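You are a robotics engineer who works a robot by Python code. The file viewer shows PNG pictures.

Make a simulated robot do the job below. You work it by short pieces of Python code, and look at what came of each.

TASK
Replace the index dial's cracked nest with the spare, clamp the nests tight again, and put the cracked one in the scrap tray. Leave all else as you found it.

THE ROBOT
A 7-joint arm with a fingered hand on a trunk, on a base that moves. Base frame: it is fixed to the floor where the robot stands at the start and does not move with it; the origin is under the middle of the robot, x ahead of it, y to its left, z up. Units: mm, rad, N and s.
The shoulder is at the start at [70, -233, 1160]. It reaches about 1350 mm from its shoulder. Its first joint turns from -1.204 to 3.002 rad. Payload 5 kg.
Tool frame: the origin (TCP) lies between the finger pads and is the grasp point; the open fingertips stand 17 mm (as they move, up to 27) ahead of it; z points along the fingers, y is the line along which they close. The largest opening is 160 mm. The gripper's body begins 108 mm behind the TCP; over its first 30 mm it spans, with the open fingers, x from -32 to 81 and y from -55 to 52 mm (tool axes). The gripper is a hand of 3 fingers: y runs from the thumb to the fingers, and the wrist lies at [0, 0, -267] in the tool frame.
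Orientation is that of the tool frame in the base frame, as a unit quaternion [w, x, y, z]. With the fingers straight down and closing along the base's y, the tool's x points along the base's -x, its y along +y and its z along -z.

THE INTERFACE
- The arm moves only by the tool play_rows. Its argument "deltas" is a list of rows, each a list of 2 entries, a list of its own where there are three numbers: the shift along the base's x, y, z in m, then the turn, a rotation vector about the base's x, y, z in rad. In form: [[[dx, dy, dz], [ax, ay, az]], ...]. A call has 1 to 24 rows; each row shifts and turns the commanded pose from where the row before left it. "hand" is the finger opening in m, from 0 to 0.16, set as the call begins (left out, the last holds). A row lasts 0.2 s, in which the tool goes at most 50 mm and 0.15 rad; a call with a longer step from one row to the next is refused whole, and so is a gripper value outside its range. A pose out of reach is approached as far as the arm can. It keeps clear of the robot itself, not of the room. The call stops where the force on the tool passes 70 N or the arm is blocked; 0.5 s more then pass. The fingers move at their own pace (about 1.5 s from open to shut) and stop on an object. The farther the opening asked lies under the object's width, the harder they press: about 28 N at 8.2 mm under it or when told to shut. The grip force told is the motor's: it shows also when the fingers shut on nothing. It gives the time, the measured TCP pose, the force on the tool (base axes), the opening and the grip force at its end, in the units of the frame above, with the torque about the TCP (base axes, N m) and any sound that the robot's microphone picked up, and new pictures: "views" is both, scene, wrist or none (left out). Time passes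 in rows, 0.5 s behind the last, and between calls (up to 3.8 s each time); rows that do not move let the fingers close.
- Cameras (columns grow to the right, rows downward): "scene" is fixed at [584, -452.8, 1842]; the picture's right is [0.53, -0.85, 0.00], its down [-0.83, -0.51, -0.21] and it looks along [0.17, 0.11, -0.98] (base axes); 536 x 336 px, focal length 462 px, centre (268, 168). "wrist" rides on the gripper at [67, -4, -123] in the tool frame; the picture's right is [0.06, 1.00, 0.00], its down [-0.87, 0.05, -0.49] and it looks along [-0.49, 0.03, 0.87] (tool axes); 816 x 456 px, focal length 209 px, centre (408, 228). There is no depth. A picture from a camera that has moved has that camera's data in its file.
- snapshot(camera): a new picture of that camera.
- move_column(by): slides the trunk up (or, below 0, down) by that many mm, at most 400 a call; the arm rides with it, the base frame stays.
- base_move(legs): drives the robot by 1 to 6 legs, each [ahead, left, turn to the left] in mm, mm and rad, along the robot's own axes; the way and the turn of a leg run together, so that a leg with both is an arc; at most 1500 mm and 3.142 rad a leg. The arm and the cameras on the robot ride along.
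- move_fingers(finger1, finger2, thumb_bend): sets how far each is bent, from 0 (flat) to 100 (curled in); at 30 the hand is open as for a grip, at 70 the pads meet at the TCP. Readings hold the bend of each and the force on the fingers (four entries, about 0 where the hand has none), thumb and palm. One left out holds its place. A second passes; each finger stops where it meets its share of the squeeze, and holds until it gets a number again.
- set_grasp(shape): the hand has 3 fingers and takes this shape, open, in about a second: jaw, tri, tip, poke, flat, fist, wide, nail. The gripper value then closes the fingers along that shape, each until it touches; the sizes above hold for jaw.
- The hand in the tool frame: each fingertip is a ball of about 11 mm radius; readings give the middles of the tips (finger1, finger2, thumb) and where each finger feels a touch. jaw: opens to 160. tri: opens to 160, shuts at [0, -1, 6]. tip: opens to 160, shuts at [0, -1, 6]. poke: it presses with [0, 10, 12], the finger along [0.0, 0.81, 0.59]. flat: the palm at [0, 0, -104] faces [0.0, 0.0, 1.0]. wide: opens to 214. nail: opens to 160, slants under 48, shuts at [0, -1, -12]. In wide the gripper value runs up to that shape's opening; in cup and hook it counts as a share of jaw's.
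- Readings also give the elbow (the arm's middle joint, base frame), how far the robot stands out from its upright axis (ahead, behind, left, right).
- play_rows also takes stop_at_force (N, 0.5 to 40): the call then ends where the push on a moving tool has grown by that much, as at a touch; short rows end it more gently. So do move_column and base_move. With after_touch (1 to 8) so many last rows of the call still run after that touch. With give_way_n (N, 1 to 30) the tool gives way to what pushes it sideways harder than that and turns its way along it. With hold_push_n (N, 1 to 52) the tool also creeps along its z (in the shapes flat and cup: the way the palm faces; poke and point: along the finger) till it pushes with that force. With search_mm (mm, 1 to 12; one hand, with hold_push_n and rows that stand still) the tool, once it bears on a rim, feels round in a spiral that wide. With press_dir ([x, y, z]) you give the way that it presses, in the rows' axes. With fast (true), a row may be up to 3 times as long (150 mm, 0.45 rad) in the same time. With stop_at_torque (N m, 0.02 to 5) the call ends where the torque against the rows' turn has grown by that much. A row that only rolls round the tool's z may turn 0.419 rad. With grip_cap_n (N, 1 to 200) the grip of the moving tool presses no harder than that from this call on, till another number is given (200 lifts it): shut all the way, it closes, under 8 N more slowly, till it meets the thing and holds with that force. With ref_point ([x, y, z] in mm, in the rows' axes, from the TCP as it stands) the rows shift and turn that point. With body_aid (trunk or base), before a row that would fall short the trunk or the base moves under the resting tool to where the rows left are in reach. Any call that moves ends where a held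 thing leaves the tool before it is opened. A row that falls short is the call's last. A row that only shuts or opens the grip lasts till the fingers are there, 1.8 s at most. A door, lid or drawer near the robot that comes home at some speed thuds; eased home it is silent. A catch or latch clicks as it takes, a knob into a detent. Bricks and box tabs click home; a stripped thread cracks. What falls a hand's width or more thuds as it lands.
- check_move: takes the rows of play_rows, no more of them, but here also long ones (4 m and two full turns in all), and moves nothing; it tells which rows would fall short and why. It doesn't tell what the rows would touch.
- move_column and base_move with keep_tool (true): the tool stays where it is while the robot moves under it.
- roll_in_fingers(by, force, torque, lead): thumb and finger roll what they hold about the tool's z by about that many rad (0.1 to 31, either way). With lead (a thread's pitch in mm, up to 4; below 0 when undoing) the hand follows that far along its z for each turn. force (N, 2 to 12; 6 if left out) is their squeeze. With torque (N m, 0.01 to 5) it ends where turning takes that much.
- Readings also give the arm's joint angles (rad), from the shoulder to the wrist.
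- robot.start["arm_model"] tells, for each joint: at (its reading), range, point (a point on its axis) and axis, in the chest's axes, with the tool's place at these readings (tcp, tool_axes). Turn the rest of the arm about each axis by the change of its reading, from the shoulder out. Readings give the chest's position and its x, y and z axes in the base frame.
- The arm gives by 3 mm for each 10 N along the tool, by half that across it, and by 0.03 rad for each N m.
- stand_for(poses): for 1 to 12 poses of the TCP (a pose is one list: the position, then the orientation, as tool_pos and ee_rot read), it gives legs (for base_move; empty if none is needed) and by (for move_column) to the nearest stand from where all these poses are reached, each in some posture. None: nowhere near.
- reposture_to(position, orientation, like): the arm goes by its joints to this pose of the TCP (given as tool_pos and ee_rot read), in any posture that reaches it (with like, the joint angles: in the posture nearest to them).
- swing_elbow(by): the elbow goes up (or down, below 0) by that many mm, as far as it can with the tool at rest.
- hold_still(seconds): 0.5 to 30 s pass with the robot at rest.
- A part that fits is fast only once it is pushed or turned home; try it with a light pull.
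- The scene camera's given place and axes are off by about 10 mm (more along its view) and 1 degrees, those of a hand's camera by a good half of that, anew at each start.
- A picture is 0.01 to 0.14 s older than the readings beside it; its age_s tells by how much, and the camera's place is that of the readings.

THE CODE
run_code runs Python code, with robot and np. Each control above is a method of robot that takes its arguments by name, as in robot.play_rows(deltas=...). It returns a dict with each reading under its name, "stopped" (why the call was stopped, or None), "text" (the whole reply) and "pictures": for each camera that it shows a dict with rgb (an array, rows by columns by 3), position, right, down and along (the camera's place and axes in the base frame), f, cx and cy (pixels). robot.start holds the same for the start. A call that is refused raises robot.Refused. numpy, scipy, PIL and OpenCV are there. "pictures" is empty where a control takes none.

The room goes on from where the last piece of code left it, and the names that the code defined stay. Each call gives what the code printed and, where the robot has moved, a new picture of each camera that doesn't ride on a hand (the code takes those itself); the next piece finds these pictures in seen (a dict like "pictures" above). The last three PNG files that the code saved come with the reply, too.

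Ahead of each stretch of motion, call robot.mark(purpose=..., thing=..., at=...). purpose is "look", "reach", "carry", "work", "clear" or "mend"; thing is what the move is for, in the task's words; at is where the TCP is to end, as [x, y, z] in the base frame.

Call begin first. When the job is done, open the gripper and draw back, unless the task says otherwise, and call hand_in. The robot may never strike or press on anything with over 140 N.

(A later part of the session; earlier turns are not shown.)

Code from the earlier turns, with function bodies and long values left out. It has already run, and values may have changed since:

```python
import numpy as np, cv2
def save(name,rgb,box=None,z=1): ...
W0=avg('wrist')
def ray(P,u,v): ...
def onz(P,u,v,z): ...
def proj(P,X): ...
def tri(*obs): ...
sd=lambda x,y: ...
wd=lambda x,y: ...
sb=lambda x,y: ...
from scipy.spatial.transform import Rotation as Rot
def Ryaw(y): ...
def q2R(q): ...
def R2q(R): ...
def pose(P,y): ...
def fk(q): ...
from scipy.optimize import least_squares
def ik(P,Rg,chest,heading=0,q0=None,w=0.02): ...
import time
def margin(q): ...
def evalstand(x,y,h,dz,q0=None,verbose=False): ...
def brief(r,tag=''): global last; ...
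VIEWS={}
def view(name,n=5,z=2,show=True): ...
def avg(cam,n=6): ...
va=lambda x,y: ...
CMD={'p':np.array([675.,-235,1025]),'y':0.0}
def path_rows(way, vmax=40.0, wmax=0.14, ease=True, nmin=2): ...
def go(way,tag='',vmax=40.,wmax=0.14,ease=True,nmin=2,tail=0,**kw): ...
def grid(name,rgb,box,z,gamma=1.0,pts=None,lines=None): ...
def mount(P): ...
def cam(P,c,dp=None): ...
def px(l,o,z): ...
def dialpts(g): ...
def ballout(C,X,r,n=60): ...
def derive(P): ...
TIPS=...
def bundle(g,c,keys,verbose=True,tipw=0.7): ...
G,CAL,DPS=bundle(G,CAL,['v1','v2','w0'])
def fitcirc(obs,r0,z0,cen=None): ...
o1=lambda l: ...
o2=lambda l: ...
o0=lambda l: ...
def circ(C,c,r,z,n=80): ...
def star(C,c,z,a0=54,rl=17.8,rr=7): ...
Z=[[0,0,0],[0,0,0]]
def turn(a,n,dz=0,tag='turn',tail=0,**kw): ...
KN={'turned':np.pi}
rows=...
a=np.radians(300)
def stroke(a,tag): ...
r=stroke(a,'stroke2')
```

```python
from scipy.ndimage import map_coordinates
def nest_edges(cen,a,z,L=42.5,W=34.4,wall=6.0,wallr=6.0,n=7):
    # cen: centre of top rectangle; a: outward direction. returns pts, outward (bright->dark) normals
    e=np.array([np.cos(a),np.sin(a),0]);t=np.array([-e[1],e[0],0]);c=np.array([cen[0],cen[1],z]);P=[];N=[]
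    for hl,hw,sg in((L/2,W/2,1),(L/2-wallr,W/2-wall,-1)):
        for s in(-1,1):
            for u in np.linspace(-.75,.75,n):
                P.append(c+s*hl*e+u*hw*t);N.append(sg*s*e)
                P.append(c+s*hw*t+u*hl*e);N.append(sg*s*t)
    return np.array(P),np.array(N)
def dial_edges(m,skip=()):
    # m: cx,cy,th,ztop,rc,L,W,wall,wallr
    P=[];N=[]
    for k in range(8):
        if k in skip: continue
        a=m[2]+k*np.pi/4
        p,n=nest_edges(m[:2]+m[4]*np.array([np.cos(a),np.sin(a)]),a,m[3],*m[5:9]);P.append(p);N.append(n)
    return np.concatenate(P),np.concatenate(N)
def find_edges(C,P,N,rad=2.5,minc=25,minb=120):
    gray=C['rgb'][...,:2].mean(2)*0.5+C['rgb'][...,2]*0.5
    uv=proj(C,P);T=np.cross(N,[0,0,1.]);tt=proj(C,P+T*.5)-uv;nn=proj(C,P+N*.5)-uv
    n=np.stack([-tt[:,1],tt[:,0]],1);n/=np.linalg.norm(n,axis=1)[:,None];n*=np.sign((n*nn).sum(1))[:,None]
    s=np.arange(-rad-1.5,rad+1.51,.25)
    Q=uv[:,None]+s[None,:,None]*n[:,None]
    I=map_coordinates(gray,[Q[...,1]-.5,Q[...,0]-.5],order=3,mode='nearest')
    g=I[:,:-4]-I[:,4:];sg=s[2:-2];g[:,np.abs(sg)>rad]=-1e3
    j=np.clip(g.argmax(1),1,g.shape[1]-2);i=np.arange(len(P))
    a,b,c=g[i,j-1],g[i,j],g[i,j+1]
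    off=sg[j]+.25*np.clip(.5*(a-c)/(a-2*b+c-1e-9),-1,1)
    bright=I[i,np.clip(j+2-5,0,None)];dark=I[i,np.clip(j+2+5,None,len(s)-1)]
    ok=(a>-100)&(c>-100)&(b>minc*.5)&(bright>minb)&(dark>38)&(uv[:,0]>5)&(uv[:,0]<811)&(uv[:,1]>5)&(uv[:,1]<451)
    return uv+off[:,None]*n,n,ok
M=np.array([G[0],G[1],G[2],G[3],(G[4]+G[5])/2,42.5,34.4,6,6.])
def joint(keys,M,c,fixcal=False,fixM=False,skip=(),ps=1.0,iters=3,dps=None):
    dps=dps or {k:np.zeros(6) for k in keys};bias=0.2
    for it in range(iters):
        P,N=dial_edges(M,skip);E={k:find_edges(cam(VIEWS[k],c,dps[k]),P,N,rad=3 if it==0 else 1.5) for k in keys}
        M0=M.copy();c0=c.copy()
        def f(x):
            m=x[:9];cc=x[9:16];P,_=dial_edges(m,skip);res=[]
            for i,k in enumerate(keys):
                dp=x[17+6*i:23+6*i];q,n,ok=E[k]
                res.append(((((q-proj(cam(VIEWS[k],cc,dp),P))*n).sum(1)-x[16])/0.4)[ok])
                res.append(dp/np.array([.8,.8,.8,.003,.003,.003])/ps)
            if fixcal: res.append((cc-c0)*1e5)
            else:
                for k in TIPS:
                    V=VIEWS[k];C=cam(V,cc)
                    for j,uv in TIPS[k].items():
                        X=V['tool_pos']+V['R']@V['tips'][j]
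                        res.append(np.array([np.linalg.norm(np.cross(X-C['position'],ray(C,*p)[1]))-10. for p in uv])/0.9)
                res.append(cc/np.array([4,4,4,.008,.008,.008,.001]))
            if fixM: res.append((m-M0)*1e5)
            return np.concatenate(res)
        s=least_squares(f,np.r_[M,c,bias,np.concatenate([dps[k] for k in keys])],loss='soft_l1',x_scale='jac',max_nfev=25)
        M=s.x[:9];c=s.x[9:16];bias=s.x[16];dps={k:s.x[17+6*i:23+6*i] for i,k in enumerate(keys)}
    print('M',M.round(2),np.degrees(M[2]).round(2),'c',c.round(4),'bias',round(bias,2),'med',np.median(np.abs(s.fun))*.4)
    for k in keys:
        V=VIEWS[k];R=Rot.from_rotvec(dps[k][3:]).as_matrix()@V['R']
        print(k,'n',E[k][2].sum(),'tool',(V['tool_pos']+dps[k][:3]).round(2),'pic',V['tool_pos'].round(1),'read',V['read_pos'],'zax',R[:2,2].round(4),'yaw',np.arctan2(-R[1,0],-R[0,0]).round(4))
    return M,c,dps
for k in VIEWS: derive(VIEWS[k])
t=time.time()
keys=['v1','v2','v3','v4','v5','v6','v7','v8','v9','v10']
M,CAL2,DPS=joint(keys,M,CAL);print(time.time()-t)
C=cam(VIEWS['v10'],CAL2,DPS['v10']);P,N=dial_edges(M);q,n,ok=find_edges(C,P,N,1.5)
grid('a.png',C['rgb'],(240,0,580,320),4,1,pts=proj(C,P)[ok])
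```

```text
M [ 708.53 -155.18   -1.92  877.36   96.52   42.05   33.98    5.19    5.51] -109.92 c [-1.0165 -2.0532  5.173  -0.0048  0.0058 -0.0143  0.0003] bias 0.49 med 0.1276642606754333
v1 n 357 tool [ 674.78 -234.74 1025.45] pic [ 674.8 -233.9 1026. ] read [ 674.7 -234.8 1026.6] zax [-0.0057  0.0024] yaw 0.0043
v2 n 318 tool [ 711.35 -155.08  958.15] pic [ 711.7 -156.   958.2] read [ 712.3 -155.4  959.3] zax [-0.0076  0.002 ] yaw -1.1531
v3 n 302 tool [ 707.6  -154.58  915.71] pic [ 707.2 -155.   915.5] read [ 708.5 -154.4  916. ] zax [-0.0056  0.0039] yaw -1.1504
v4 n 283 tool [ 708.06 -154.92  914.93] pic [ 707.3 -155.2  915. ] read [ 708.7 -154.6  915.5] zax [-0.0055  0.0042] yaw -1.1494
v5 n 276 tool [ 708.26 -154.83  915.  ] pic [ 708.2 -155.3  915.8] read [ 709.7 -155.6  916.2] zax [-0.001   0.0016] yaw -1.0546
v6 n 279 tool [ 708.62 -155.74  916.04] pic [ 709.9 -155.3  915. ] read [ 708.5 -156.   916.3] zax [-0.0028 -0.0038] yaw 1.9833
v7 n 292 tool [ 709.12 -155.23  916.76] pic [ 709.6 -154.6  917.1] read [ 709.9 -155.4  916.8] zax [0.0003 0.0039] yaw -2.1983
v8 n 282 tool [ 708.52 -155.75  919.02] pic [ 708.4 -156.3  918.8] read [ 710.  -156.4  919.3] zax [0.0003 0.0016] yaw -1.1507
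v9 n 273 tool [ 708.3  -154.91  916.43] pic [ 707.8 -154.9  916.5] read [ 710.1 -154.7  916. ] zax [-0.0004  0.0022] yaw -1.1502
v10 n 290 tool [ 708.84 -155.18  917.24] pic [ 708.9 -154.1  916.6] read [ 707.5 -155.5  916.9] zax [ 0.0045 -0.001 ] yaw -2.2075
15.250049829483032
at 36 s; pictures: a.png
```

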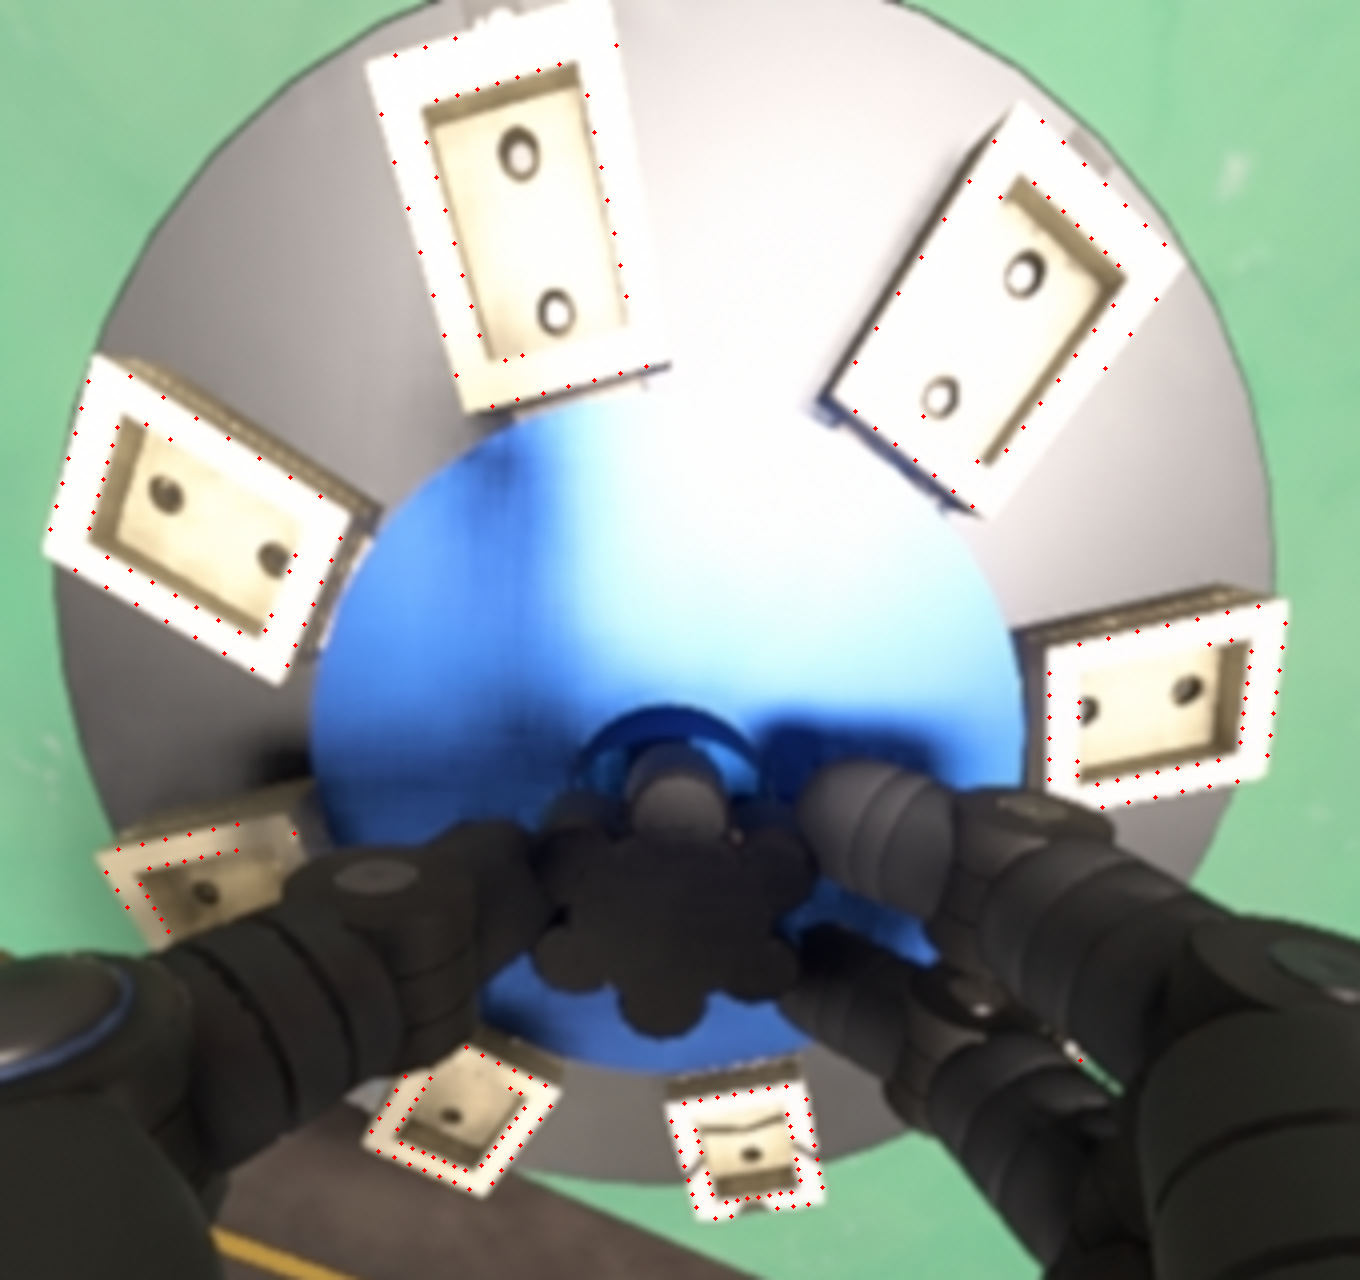

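```python
CAL=CAL2
def locate(name,skip=(),quiet=False):
    V=derive(VIEWS[name]);P,N=dial_edges(M,skip);dp=np.zeros(6)
    for it in range(4):
        q,n,ok=find_edges(cam(V,CAL,dp),P,N,rad=4 if it==0 else 2.5 if it==1 else 1.5)
        f=lambda x:np.r_[((((q-proj(cam(V,CAL,x[:6]),P))*n).sum(1)-x[6])/0.4)[ok],x[:6]/np.array([.8,.8,.8,.003,.003,.003]),(x[6]-.45)/.2]
        s=least_squares(f,np.r_[dp,.45],loss='soft_l1',x_scale='jac');dp=s.x[:6]
    DPS[name]=dp;R=Rot.from_rotvec(dp[3:]).as_matrix()@V['R'];p=V['tool_pos']+dp[:3];yaw=np.arctan2(-R[1,0],-R[0,0])
    V['fit_pos']=p;V['fit_R']=R
    if not quiet: print('  fit',name,'n',ok.sum(),p.round(2),'zax',R[:2,2].round(4),'yaw',yaw.round(4),'med',(np.median(np.abs(s.fun))*.4).round(2))
    return p,yaw
def cycle(i):
    zk=915.0+1.35*KN['turned']/(2*np.pi)
    rows=[Z,Z]+[[[0,0,-0.0015/13],[0,0,-a/13]] for _ in range(13)]
    r=robot.play_rows(deltas=rows,hand=0.062);CMD['y']-=a;brief(r,'wind back')
    view(f'b{i}',3,show=False);p,_=locate(f'b{i}')
    d=np.array([M[0],M[1],zk])-p;print('  corr',d.round(2))
    assert np.abs(d).max()<5 and not r['stopped']
    r=robot.play_rows(deltas=[[list(map(float,d/1000)),[0,0,0]],Z,Z,Z],hand=0.0);brief(r,'grip')
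    assert 33<r['width']<42
    r=stroke(a,f'stroke{i}')
    view(f's{i}',3,show=False);p,_=locate(f's{i}')
    return p[2]-zk>4 or r['stopped']
for i in (3,4):
    if cycle(i): break
print(np.degrees(KN['turned']))
grid('a.png',VIEWS[f's{i}']['rgb'],(240,0,580,320),4,0.6)
```

```text
wind back t 41.0 pos [708.4, -153.8, 918.5] yaw -1.150 zax [-0.004  0.    -1.   ] F [0.0, 0.3, -0.1] T [0.02, -0.01, -0.01] w 61.4 gf 0.1 stop None
   tips [[14.6, 40.5, 7.2], [-14.6, 42.0, 7.3], [0.3, -42.1, 4.8]] ff [0.0, 0.0, 0.0, 0.0, 0.0, 0.0] q [2.047, 0.604, -1.963, 1.957, -1.323, 0.314, 2.466] {"joints allow a turn about the tool's z of": [0.524, -5.585]}
  fit b3 n 285 [ 708.36 -154.43  919.24] zax [-0.0031  0.0042] yaw -1.1486 med 0.13
  corr [ 0.17 -0.75 -1.99]
grip t 42.3 pos [708.9, -154.7, 916.6] yaw -1.150 zax [-0.004  0.    -1.   ] F [0.5, -0.6, -0.6] T [0.01, 0.0, 0.02] w 37.5 gf 28.0 stop None
   tips [[14.9, 31.1, 6.6], [-15.0, 29.6, 6.9], [-0.2, -30.7, 4.6]] ff [3.9, 4.0, 0.0, 0.0, 7.0, 0.1] q [2.07, 0.597, -2.0, 1.958, -1.293, 0.325, 2.47] {'mean force': [0.4, 0.04, -0.19], 'touch': [[11.8, 22.0, 6.7], [-12.3, 22.0, 7.2], [1.4, -21.7, 4.6]], "joints allow a turn about the tool's z of": [0.524, -5.585]}
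stroke3 t 47.2 pos [708.0, -155.4, 917.2] yaw -2.195 zax [ 0.003 -0.001 -1.   ] F [2.3, -0.9, -3.3] T [0.0, 0.01, -0.04] w 37.7 gf 28.0 stop None
   tips [[15.2, 28.5, 5.0], [-15.4, 28.6, 6.1], [0.4, -29.0, 4.6]] ff [13.8, 14.2, 0.1, 0.1, 26.3, 0.0] q [2.234, 0.518, -2.239, 1.983, -1.073, 0.391, -2.719] {'touch': [[11.8, 21.6, 6.2], [-12.8, 21.2, 6.7], [0.2, -21.8, 3.9]], "joints allow a turn about the tool's z of": [5.76, -0.349]}
  fit s3 n 294 [ 708.89 -154.8   917.83] zax [0.0075 0.0007] yaw -2.1985 med 0.1
wind back t 52.2 pos [708.1, -155.5, 917.5] yaw -1.158 zax [ 0.001 -0.003 -1.   ] F [-0.6, 0.5, -0.6] T [-0.02, -0.02, -0.01] w 61.0 gf 0.1 stop None
   tips [[15.1, 41.5, 7.7], [-15.2, 42.6, 7.6], [-0.3, -42.4, 5.1]] ff [0.0, 0.0, 0.0, 0.0, 0.0, 0.1] q [2.014, 0.614, -1.916, 1.953, -1.365, 0.297, 2.464] {"joints allow a turn about the tool's z of": [0.524, -5.585]}
  fit b4 n 285 [ 708.64 -154.8   917.84] zax [-0.0002  0.0023] yaw -1.1305 med 0.12
  corr [-0.11 -0.38  0.54]
grip t 54.7 pos [708.7, -156.4, 917.3] yaw -1.152 zax [ 0.001  0.002 -1.   ] F [-1.7, 0.6, 0.1] T [0.06, -0.03, -0.05] w 36.4 gf 28.5 stop None
   tips [[14.9, 29.0, 6.2], [-15.1, 28.9, 6.5], [-1.1, -28.7, 4.4]] ff [13.7, 12.2, 0.1, 0.0, 27.1, 0.0] q [2.03, 0.611, -1.943, 1.957, -1.342, 0.304, 2.466] {'mean force': [-0.2, -0.01, 0.05], 'touch': [[13.4, 22.4, 5.1], [-12.4, 21.8, 6.2], [-0.7, -21.1, 4.9]], "joints allow a turn about the tool's z of": [0.524, -5.585]}
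stroke4 t 59.6 pos [708.8, -155.7, 918.8] yaw -2.195 zax [ 0.  0. -1.] F [0.1, 3.2, -2.9] T [0.0, -0.07, -0.04] w 36.1 gf 28.3 stop None
   tips [[14.9, 29.0, 6.2], [-15.1, 28.9, 6.5], [-1.1, -28.7, 4.4]] ff [14.4, 12.9, 0.0, 0.0, 29.0, 0.1] q [2.175, 0.555, -2.149, 1.974, -1.161, 0.37, -2.74] {'touch': [[12.4, 21.9, 6.4], [-11.5, 22.0, 5.7], [-0.8, -21.1, 5.0]], "joints allow a turn about the tool's z of": [5.76, -0.349]}
  fit s4 n 291 [ 708.26 -155.11  918.62] zax [0.002 0.002] yaw -2.2042 med 0.11
1200.0
at 60 s; pictures: scene, a.png
```

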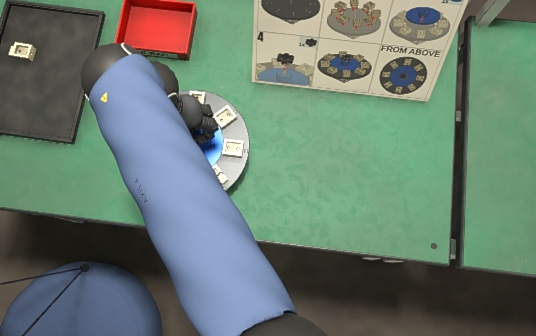

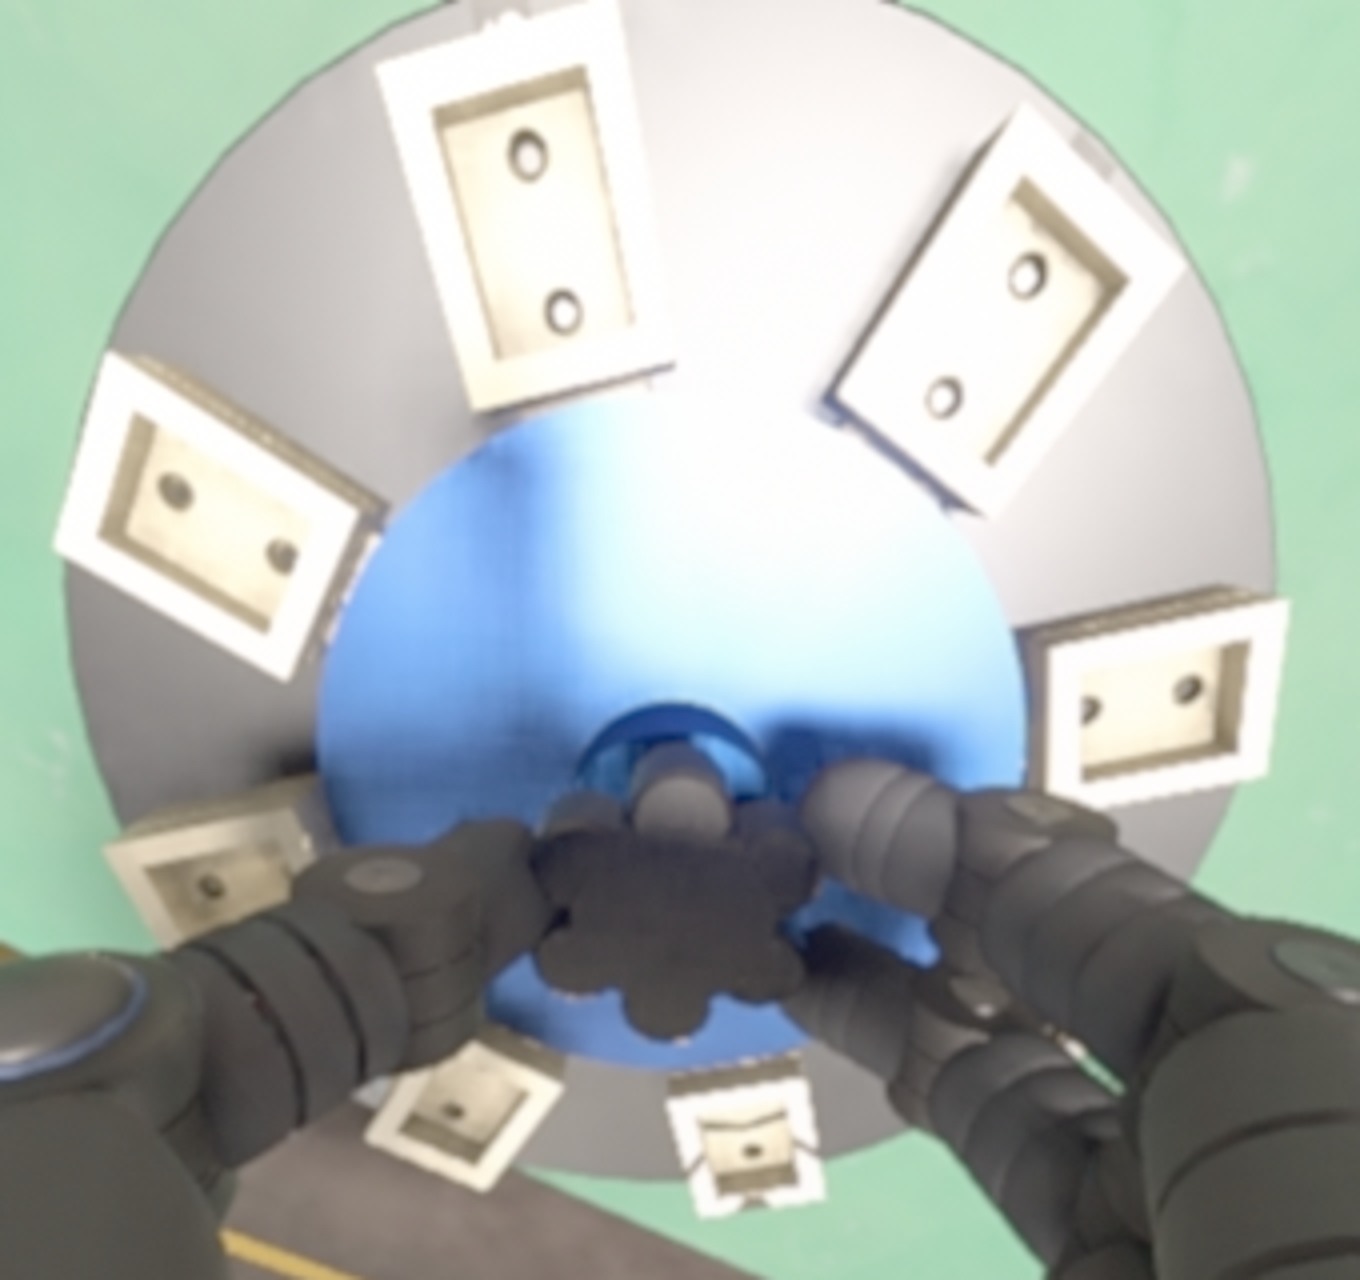

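```python
def cycle(i):
    zk=915.0+1.25*KN['turned']/(2*np.pi)
    p=VIEWS[f's{i-1}']['fit_pos'];F=np.array(last['ft_force'])
    dz=float(np.clip(zk-(p[2]+1.0),-1.5,1.0))/1000
    rows=[Z,Z]+[[[0,0,dz/13],[0,0,-a/13]] for _ in range(13)]
    r=robot.play_rows(deltas=rows,hand=0.062);CMD['y']-=a;brief(r,'wind back')
    view(f'b{i}',3,show=False);p,_=locate(f'b{i}')
    d=np.array([M[0],M[1],zk])-p;print('  corr',d.round(2))
    assert np.abs(d).max()<5 and not r['stopped']
    rows=[[list(map(float,d/1000)),[0,0,0]],Z,Z,Z] if np.abs(d).max()>0.9 else [Z]
    r=robot.play_rows(deltas=rows,hand=0.0);brief(r,'grip')
    assert 33<r['width']<42
    r=stroke(a,f'stroke{i}')
    view(f's{i}',3,show=False);p,_=locate(f's{i}')
    return p[2]-zk>3 or r['stopped']
for i in (5,6,7):
    if cycle(i): break
print(np.degrees(KN['turned']))
grid('a.png',VIEWS[f's{i}']['rgb'],(240,0,580,320),4,0.6)
```

```text
wind back t 65.1 pos [708.8, -156.4, 920.9] yaw -1.162 zax [-0.002  0.001 -1.   ] F [-0.6, 0.1, -0.6] T [0.02, 0.03, -0.01] w 61.1 gf 0.0 stop None
   tips [[15.8, 40.6, 6.9], [-14.8, 40.5, 5.7], [-0.5, -42.9, 5.4]] ff [0.0, 0.1, 0.0, 0.0, 0.0, 0.0] q [2.009, 0.618, -1.904, 1.953, -1.375, 0.297, 2.466] {"joints allow a turn about the tool's z of": [0.524, -5.585]}
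  fit b5 n 282 [ 708.6  -155.52  920.35] zax [-0.0019  0.0034] yaw -1.1502 med 0.11
  corr [-0.07  0.34 -1.18]
grip t 66.4 pos [708.4, -155.7, 920.7] yaw -1.155 zax [ 0.  0. -1.] F [0.7, 0.1, -0.1] T [0.01, -0.03, 0.01] w 37.1 gf 27.4 stop None
   tips [[15.3, 30.2, 6.0], [-14.8, 29.9, 5.9], [-0.1, -29.6, 4.3]] ff [4.1, 3.6, 0.1, 0.0, 7.6, 0.1] q [2.037, 0.611, -1.946, 1.955, -1.34, 0.309, 2.464] {'mean force': [0.08, -0.08, 0.23], 'touch': [[12.9, 21.9, 6.7], [-11.5, 22.8, 5.5], [-0.7, -21.0, 5.6]], "joints allow a turn about the tool's z of": [0.524, -5.585]}
stroke5 t 71.3 pos [708.8, -155.9, 923.0] yaw -2.195 zax [-0.001  0.006 -1.   ] F [0.4, -0.2, -0.3] T [0.01, 0.01, -0.01] w 36.8 gf 28.2 stop None
   tips [[15.2, 28.7, 5.9], [-15.5, 28.6, 6.0], [-0.4, -29.2, 4.5]] ff [14.0, 12.9, 0.0, 0.1, 28.0, 0.0] q [2.183, 0.555, -2.154, 1.974, -1.155, 0.379, -2.744] {'touch': [[12.6, 21.3, 6.5], [-10.7, 22.1, 6.4], [0.2, -20.9, 5.1]], "joints allow a turn about the tool's z of": [5.76, -0.349]}
  fit s5 n 289 [ 708.1  -155.37  922.94] zax [0.0041 0.0071] yaw -2.203 med 0.1
1500.0000000000002
at 71 s; pictures: scene, a.png
```

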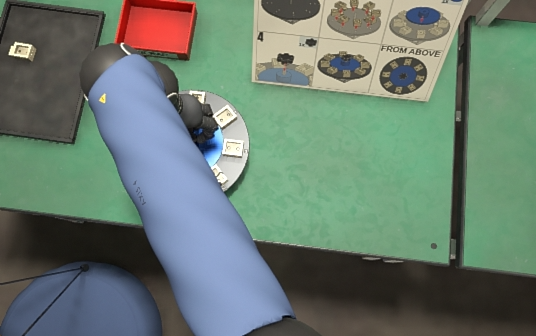

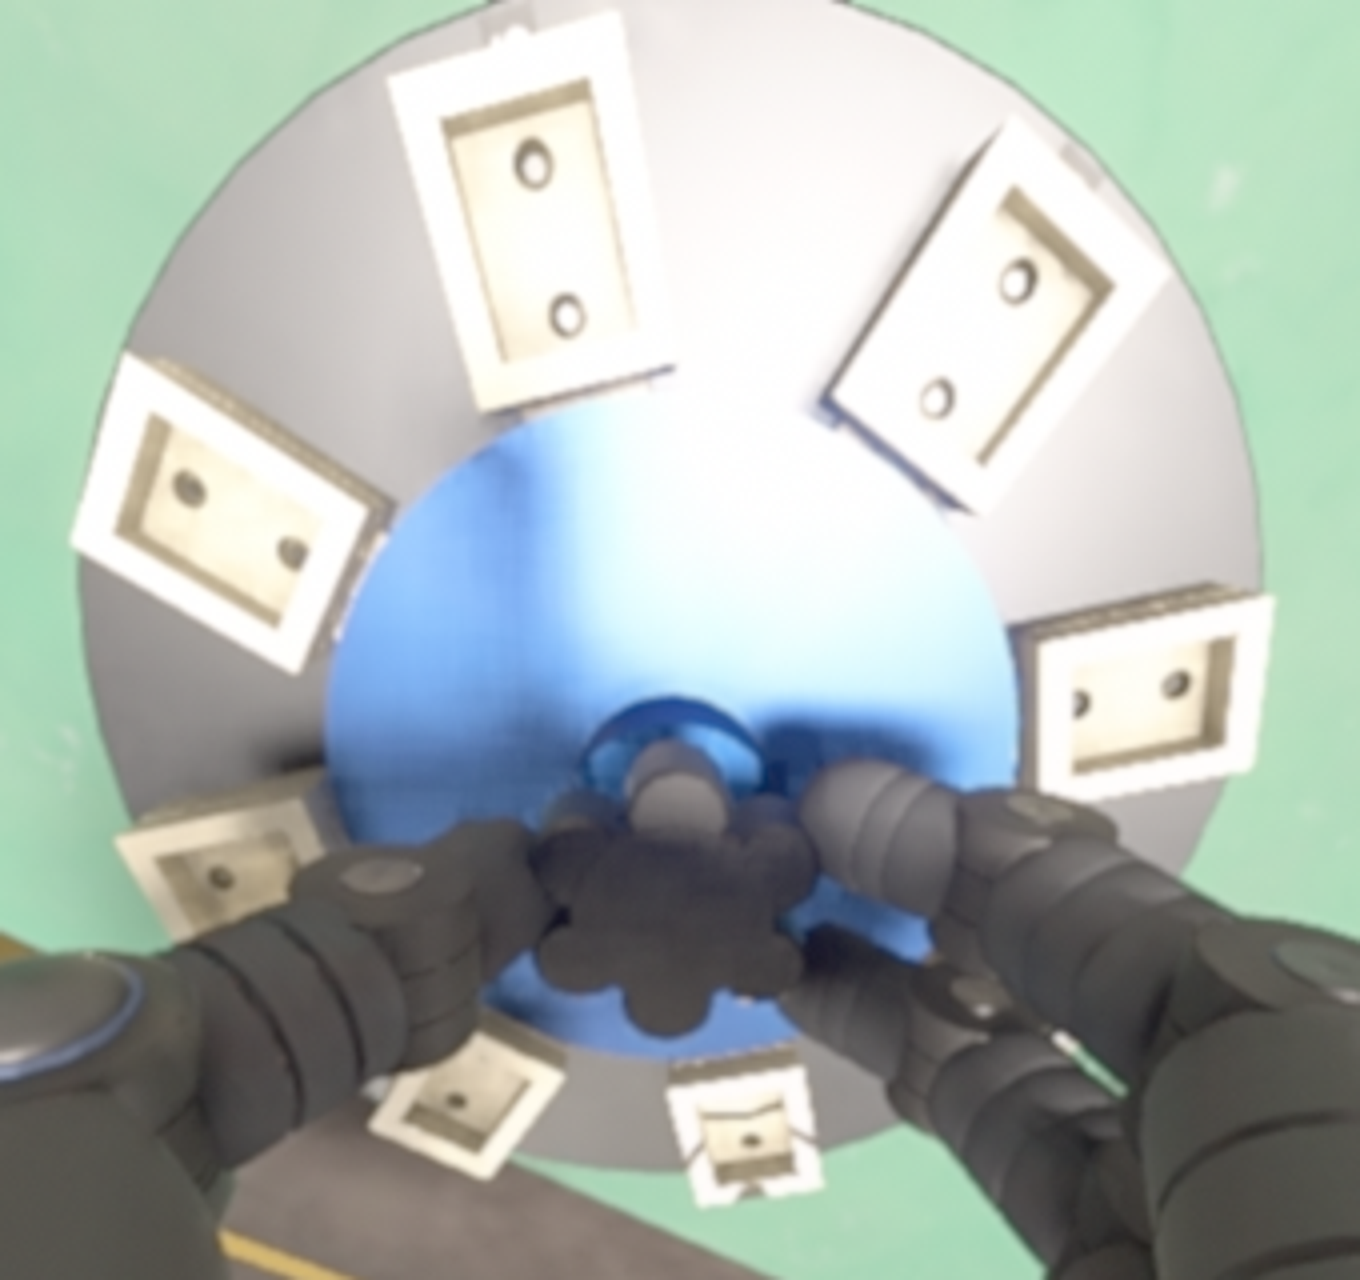

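```python
derive(W0)
CC=lambda k:cam(VIEWS[k],CAL,DPS.get(k) if k!='w0' else None)
print('hole',tri((CC('w0'),843/2,533/2),(CC('v1'),252/2,428/2),(CC('v2'),672/2,771/2),(CC('v4'),661/2,813/2)))
print('tray bottom corner',tri((CC('v1'),1006/2,545/2),(CC('v2'),1186/2,271/2),(CC('v4'),1251/2,287/2)))
print('tray top corner near',tri((CC('w0'),620+510/6,170+892/6),(CC('v2'),1245/2,287/2),(CC('v4'),1331/2,305/2)))
print('tray top corner far',tri((CC('w0'),620+428/6,170+1075/6),(CC('v2'),1490/2,303/2),(CC('v4'),1625/2,327/2)))
print('sheet corner',tri((CC('w0'),936/2,692/2),(CC('v2'),938/2,770/2),(CC('v4'),947/2,812/2)))
print('speck',tri((CC('v1'),1072/2,145/2),(CC('v2'),605/2,18/2)))
for nm,P,y in(('knobpark',[715,-385,830],3.04),('platepark',[840,-360,830],1.7)):
    q,e=ik(P,Ryaw(y),[3,-7,1160],0,np.array([2.2,0.6,-2.1,1.9,-1.1,0.4,-1.0]),w=0.1);print(nm,q.round(2),e)
```

```text
hole (array([ 808.6, -727.4,  800.9]), array([0.9, 0.5, 0.9, 0.2]))
tray bottom corner (array([887.5, -15.1, 803.6]), array([1.3, 0.9, 0.9]))
tray top corner near (array([887.4, -18. , 844. ]), array([1. , 1.5, 0.5]))
tray top corner far (array([1007. ,   37. ,  845.8]), array([0.4, 0.3, 0.2]))
sheet corner (array([1100.6, -555. ,  804.8]), array([1.7, 1.4, 0.3]))
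speck (array([549.1, -69.6, 795.8]), array([0.3, 0.3]))
knobpark [ 2.05  0.91 -2.2   1.9  -1.24  0.2  -2.11] 0.0003031733295466296
platepark [ 1.96  0.71 -2.19  1.57 -1.22  0.3  -0.88] 0.0003025386532037576
at 71 s; pictures: none, as the robot has not moved
```

```python
CMD['p']=np.array([708.3,-155.6,923.0]);print(np.degrees(CMD['y']))
KP=np.array([715.,-385])
robot.mark(purpose='carry',thing='star knob: set aside on the table',at=[715,-385,825])
r=go([([708.3,-155.6,935],CMD['y'])],'lift',vmax=6,ease=False,stop_at_force=6)
if not r['stopped'] and r['ft_force'][2]>-3:
    r=go([([709,-175,950],np.radians(228)),([713,-320,935],np.radians(192)),([715,-375,880],np.radians(178)),([715,-385,836],np.radians(174))],'carry',vmax=36)
    view('k1')
```

```text
234.0
lift t 72.8 pos [708.7, -156.4, 935.2] yaw -2.199 zax [-0.001  0.006 -1.   ] F [-0.2, 0.9, 0.0] T [0.0, 0.0, 0.0] w 36.8 gf 27.7 stop None
   tips [[15.2, 28.7, 5.9], [-15.5, 28.6, 6.0], [-0.4, -29.2, 4.5]] ff [14.2, 12.9, 0.0, 0.0, 28.1, 0.0] q [2.206, 0.552, -2.159, 1.972, -1.152, 0.398, -2.737] {'touch': [[13.2, 22.2, 5.4], [-11.0, 22.1, 6.3], [0.2, -22.0, 4.9]], "joints allow a turn about the tool's z of": [5.76, -0.349]}
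carry t 75.3 pos [716.1, -388.4, 835.1] yaw 3.038 zax [-0.002  0.004 -1.   ] F [0.1, -0.2, 0.2] T [-0.03, -0.02, -0.05] w 36.8 gf 27.9 stop None
   tips [[15.2, 28.7, 5.9], [-15.5, 28.6, 6.0], [-0.4, -29.2, 4.5]] ff [14.2, 12.8, 0.1, 0.0, 28.3, 0.0] q [2.126, 0.887, -2.285, 1.911, -1.208, 0.229, -2.091] {'touch': [[13.1, 22.3, 6.2], [-10.7, 21.8, 5.8], [0.0, -20.2, 5.3]], "joints allow a turn about the tool's z of": [5.061, -0.873]}
at 75 s; pictures: scene, k1.png
```

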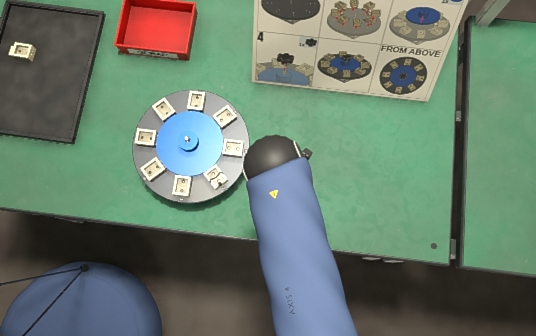

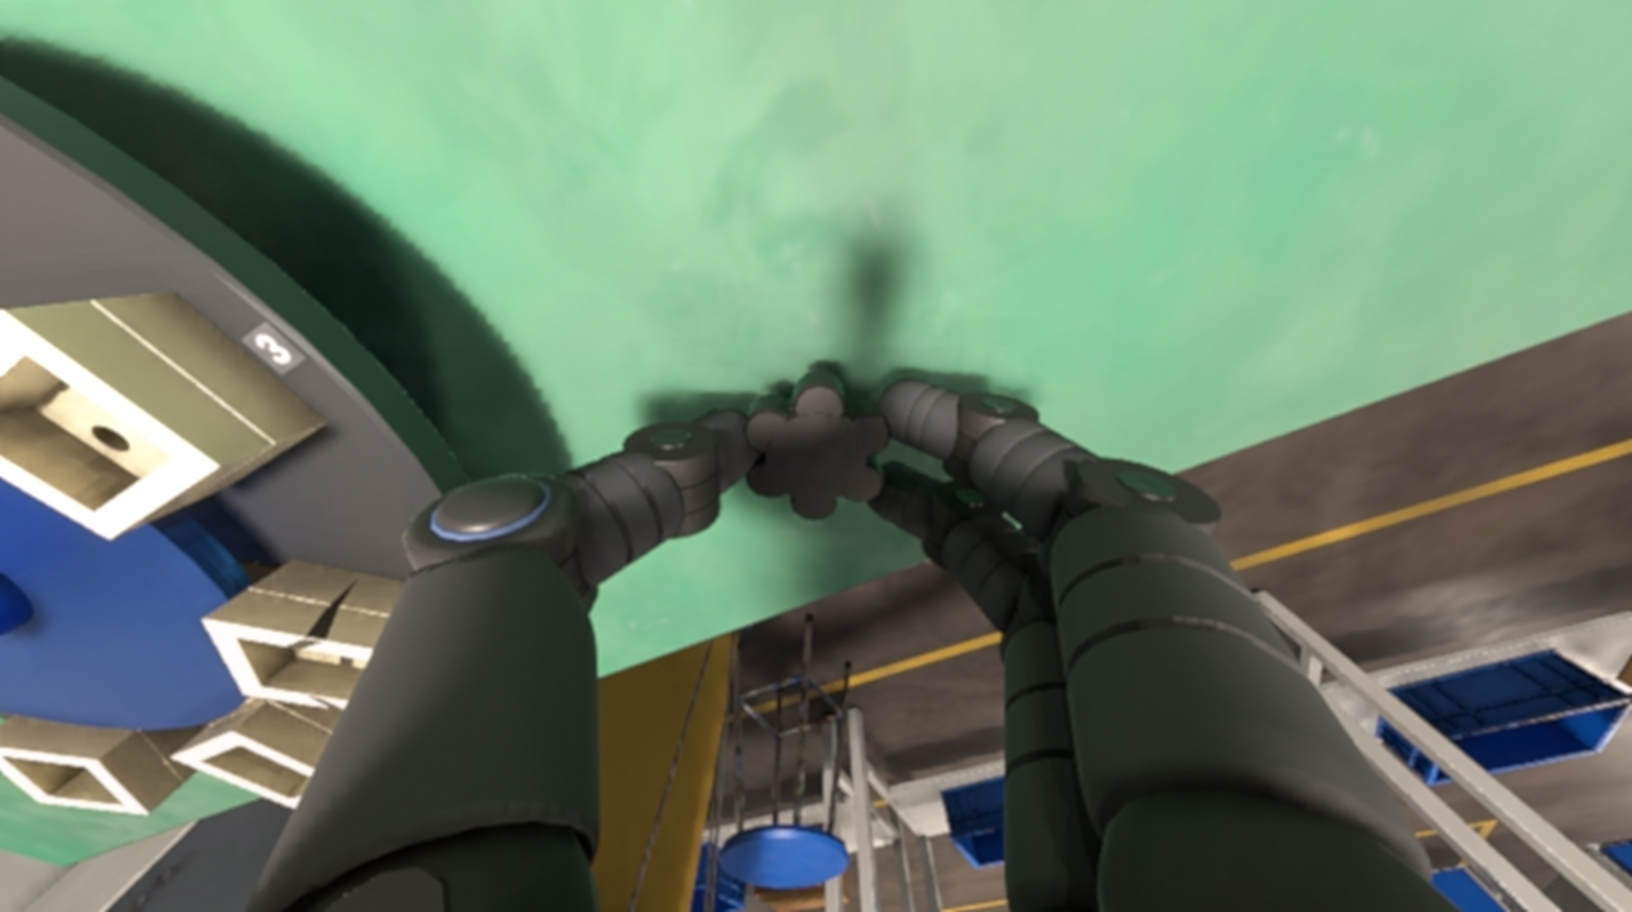

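```python
print(derive(VIEWS['k1'])['tool_pos'])
def touch(dz,step=2.0,F=3,tag='touch',**kw):
    n=int(np.ceil(abs(dz)/step))
    r=robot.play_rows(deltas=[[[0,0,dz/n/1000],[0,0,0]] for _ in range(n)],stop_at_force=F,**kw);brief(r,tag)
    CMD['p'][2]=r['tool_pos'][2]
    return r
r=touch(-18,2.5,3)
view('k2',show=False);print(derive(VIEWS['k2'])['tool_pos'])
print(r['text'][:400])
```

```text
[ 715.85528784 -387.22003599  835.07740612]
touch t 77.4 pos [715.3, -385.0, 822.4] yaw 3.038 zax [ 0.     0.004 -1.   ] F [0.8, -0.3, 1.1] T [0.0, 0.02, 0.0] w 36.7 gf 28.0 stop stopped in row 8: the force on the tool changed by as much as was asked; the commanded pose now lies on the row's line, as far along as the tool got
   tips [[15.2, 28.7, 5.9], [-15.5, 28.6, 6.0], [-0.4, -29.2, 4.5]] ff [14.6, 12.9, 0.0, 0.0, 29.2, 0.0] q [2.093, 0.892, -2.26, 1.913, -1.211, 0.208, -2.089] {'touch': [[13.2, 21.7, 5.7], [-10.7, 22.1, 6.3], [-0.2, -21.2, 4.8]], "joints allow a turn about the tool's z of": [5.061, -0.873], 'stopped in row 8': "the force on the tool changed by as much as was asked; the commanded pose now lies on the row's line, as far along as the tool got"}
[ 716.26137474 -384.91713693  821.81116058]
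t: 77.4
tool_pos: [715.3, -385.0, 822.4]
ee_rot: [-0.002, 0.999, -0.052, 0.0]
ft_force: [0.8, -0.3, 1.1]
ft_torque: [0.0, 0.02, 0.0]
width: 36.7
grip_force: 28.0
shape: jaw
bend: [61.0, 61.0, 61.0]
finger forces: [14.6, 12.9, 0.0, 0.0, 29.2, 0.0]
fingertips: [[15.2, 28.7, 5.9], [-15.5, 28.6, 6.0], [-0.4, -29.2, 4.5]]
touch: [[13.2, 21.7, 5.7], [-10.7, 22.1, 6.3], [-0.2, -21.2, 4.8]]
joint angles:
at 77 s; pictures: scene
```

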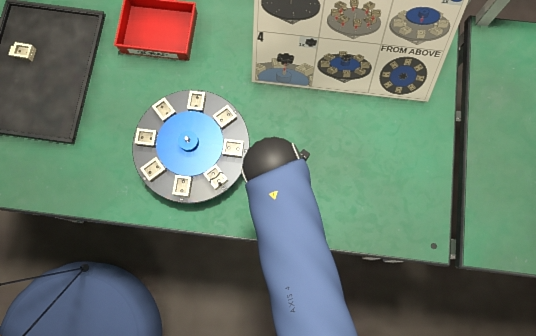

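```python
KNOB=dict(p=np.array([715.7,-385.0,822.1]),y=CMD['y'])
CMD['p']=np.array([715.5,-385,822.1])
def go(way,tag='',vmax=40.,wmax=0.14,ease=True,nmin=2,tail=0,head=0,**kw):
    rows,end=path_rows(way,vmax,wmax,ease,nmin)
    rows=[Z]*head+rows+[Z]*tail
    assert len(rows)<=24,len(rows)
    r=robot.play_rows(deltas=rows,**kw)
    CMD['p']=end[:3].copy();CMD['y']=float(end[3])
    brief(r,tag)
    if r['stopped']: print('STOPPED')
    return r
yp=np.radians(115);ey=Ryaw(yp)[:2,1]
HUB=M[:2]-2.2*ey;print(HUB)
robot.mark(purpose='clear',thing='star knob',at=[715,-385,860])
r=robot.play_rows(deltas=[Z],hand=0.064);brief(r,'open')
view('k3',show=False);print(derive(VIEWS['k3'])['tool_pos'])
robot.mark(purpose='reach',thing='clamp plate hub',at=[float(HUB[0]),float(HUB[1]),889])
r=go([([715,-383,870],np.radians(174)),([713,-340,925],np.radians(160)),([708,-190,940],np.radians(122)),([HUB[0],HUB[1],928],yp)],'to hub',vmax=36)
view('p1');locate('p1')
grid('a.png',VIEWS['k3']['rgb'],(330,150,490,290),6,0.7)
```

```text
[ 710.51923673 -154.24983435]
open t 78.6 pos [716.2, -386.4, 821.0] yaw 3.038 zax [ 0.     0.004 -1.   ] F [0.2, -0.3, 0.5] T [0.01, 0.0, 0.01] w 62.9 gf 0.0 stop None
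   tips [[14.5, 42.1, 6.1], [-15.2, 41.6, 5.7], [0.3, -44.3, 5.5]] ff [0.1, 0.0, 0.1, 0.1, 0.0, 0.0] q [2.093, 0.894, -2.26, 1.913, -1.211, 0.206, -2.091] {'mean force': [-0.2, 0.18, 0.86], "joints allow a turn about the tool's z of": [5.061, -0.873]}
[ 715.85100464 -384.31703392  820.96585009]
to hub t 81.2 pos [709.7, -155.4, 929.7] yaw 2.006 zax [ 0.002 -0.004 -1.   ] F [0.9, -0.4, -0.2] T [0.0, -0.02, -0.01] w 63.3 gf 0.0 stop None
   tips [[14.5, 42.1, 6.1], [-15.2, 41.6, 5.7], [0.3, -44.3, 5.5]] ff [0.0, 0.0, 0.0, 0.0, 0.0, 0.1] q [2.121, 0.581, -2.044, 1.962, -1.26, 0.353, -0.677] {"joints allow a turn about the tool's z of": [3.665, -2.443]}
  fit p1 n 299 [ 709.64 -154.18  929.18] zax [ 0.002  -0.0076] yaw 2.0068 med 0.11
at 81 s; pictures: scene, p1.png, a.png
```

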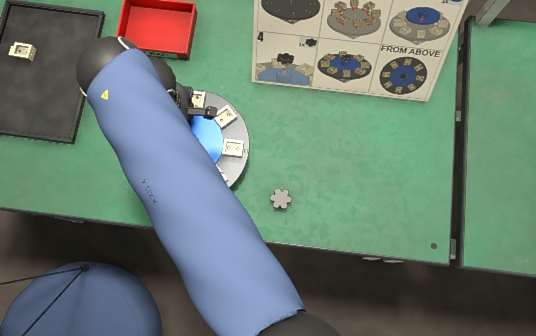

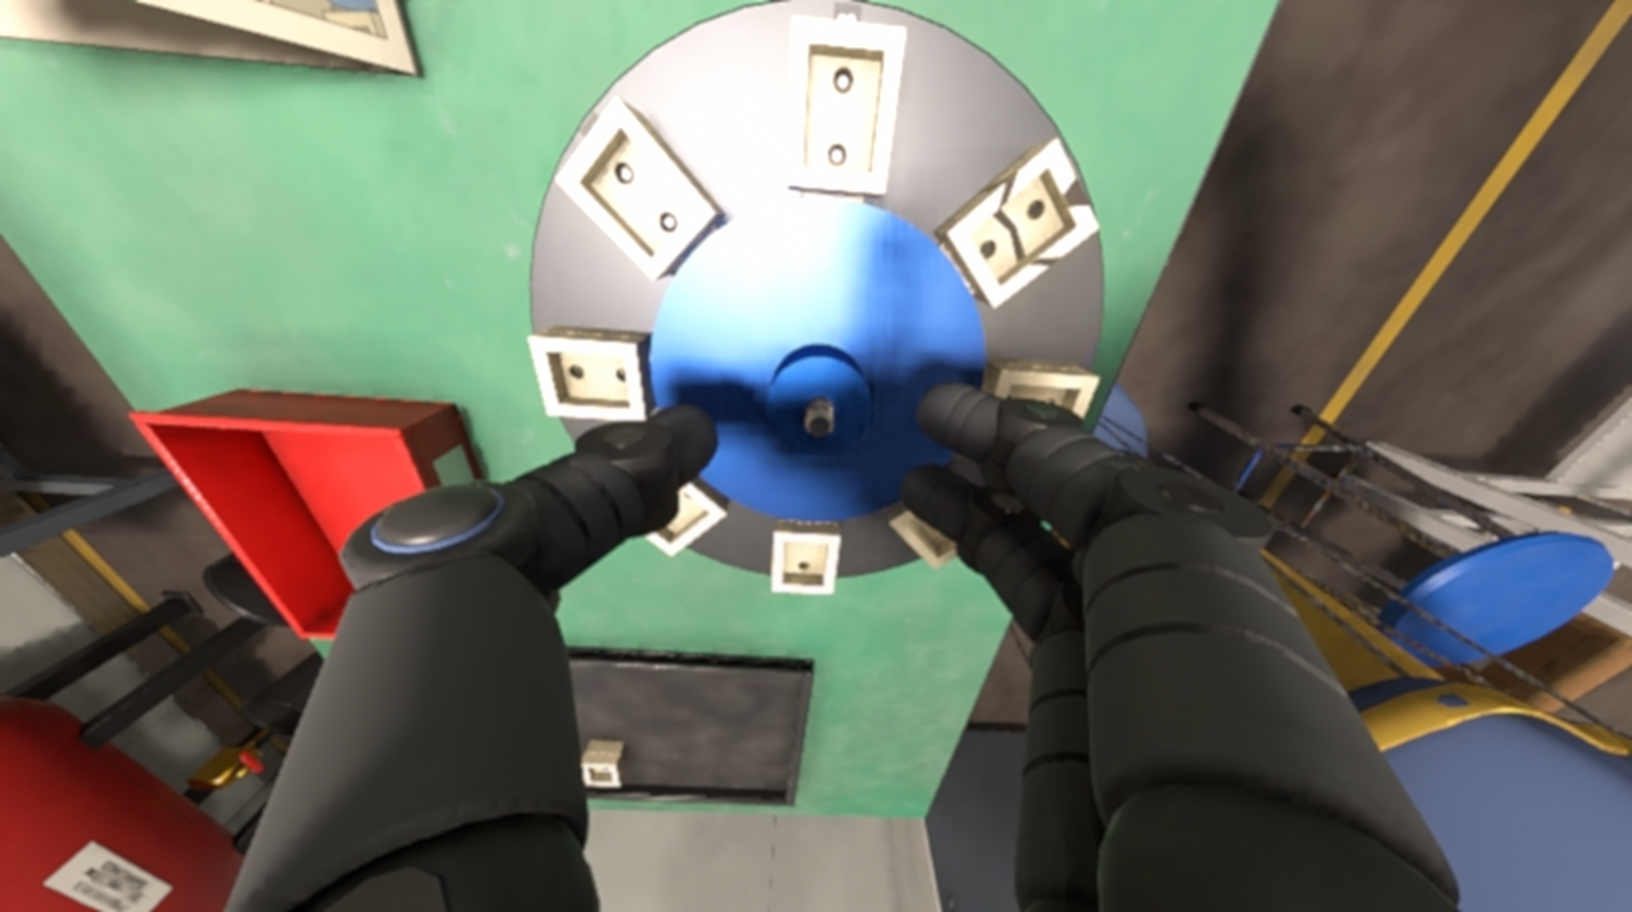

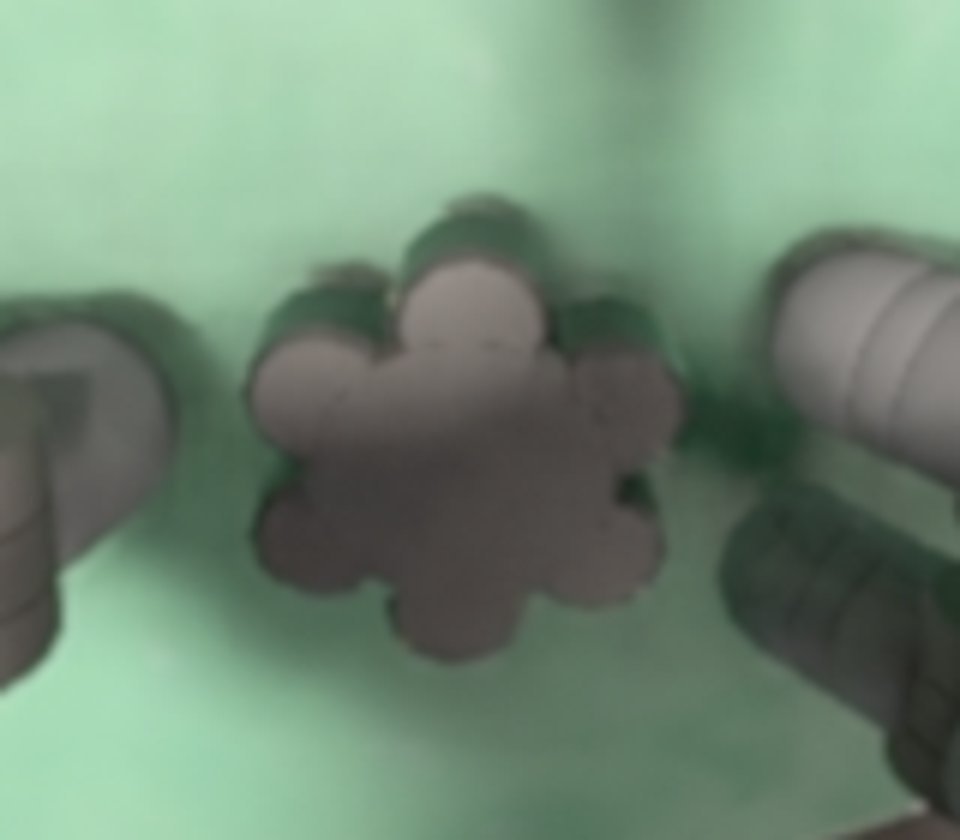

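```python
C=CC('p1');c=M[:2]
grid('a.png',C['rgb'],(370,160,450,240),12,0.6,lines=[circ(C,c,20,867),circ(C,c,20,891),circ(C,c,5,891),circ(C,c,4,905)])
grid('b.png',C['rgb'],(370,160,450,240),12,0.6)
C=CC('k1');
grid('c.png',C['rgb'],(0,130,220,420),4,0.8,lines=[circ(C,c,130,853,200),circ(C,c,73,866,200),circ(C,c,73,860,200)],pts=proj(C,dial_edges(M)[0]))
```

```text
at 81 s; pictures: a.png, b.png, c.png
```

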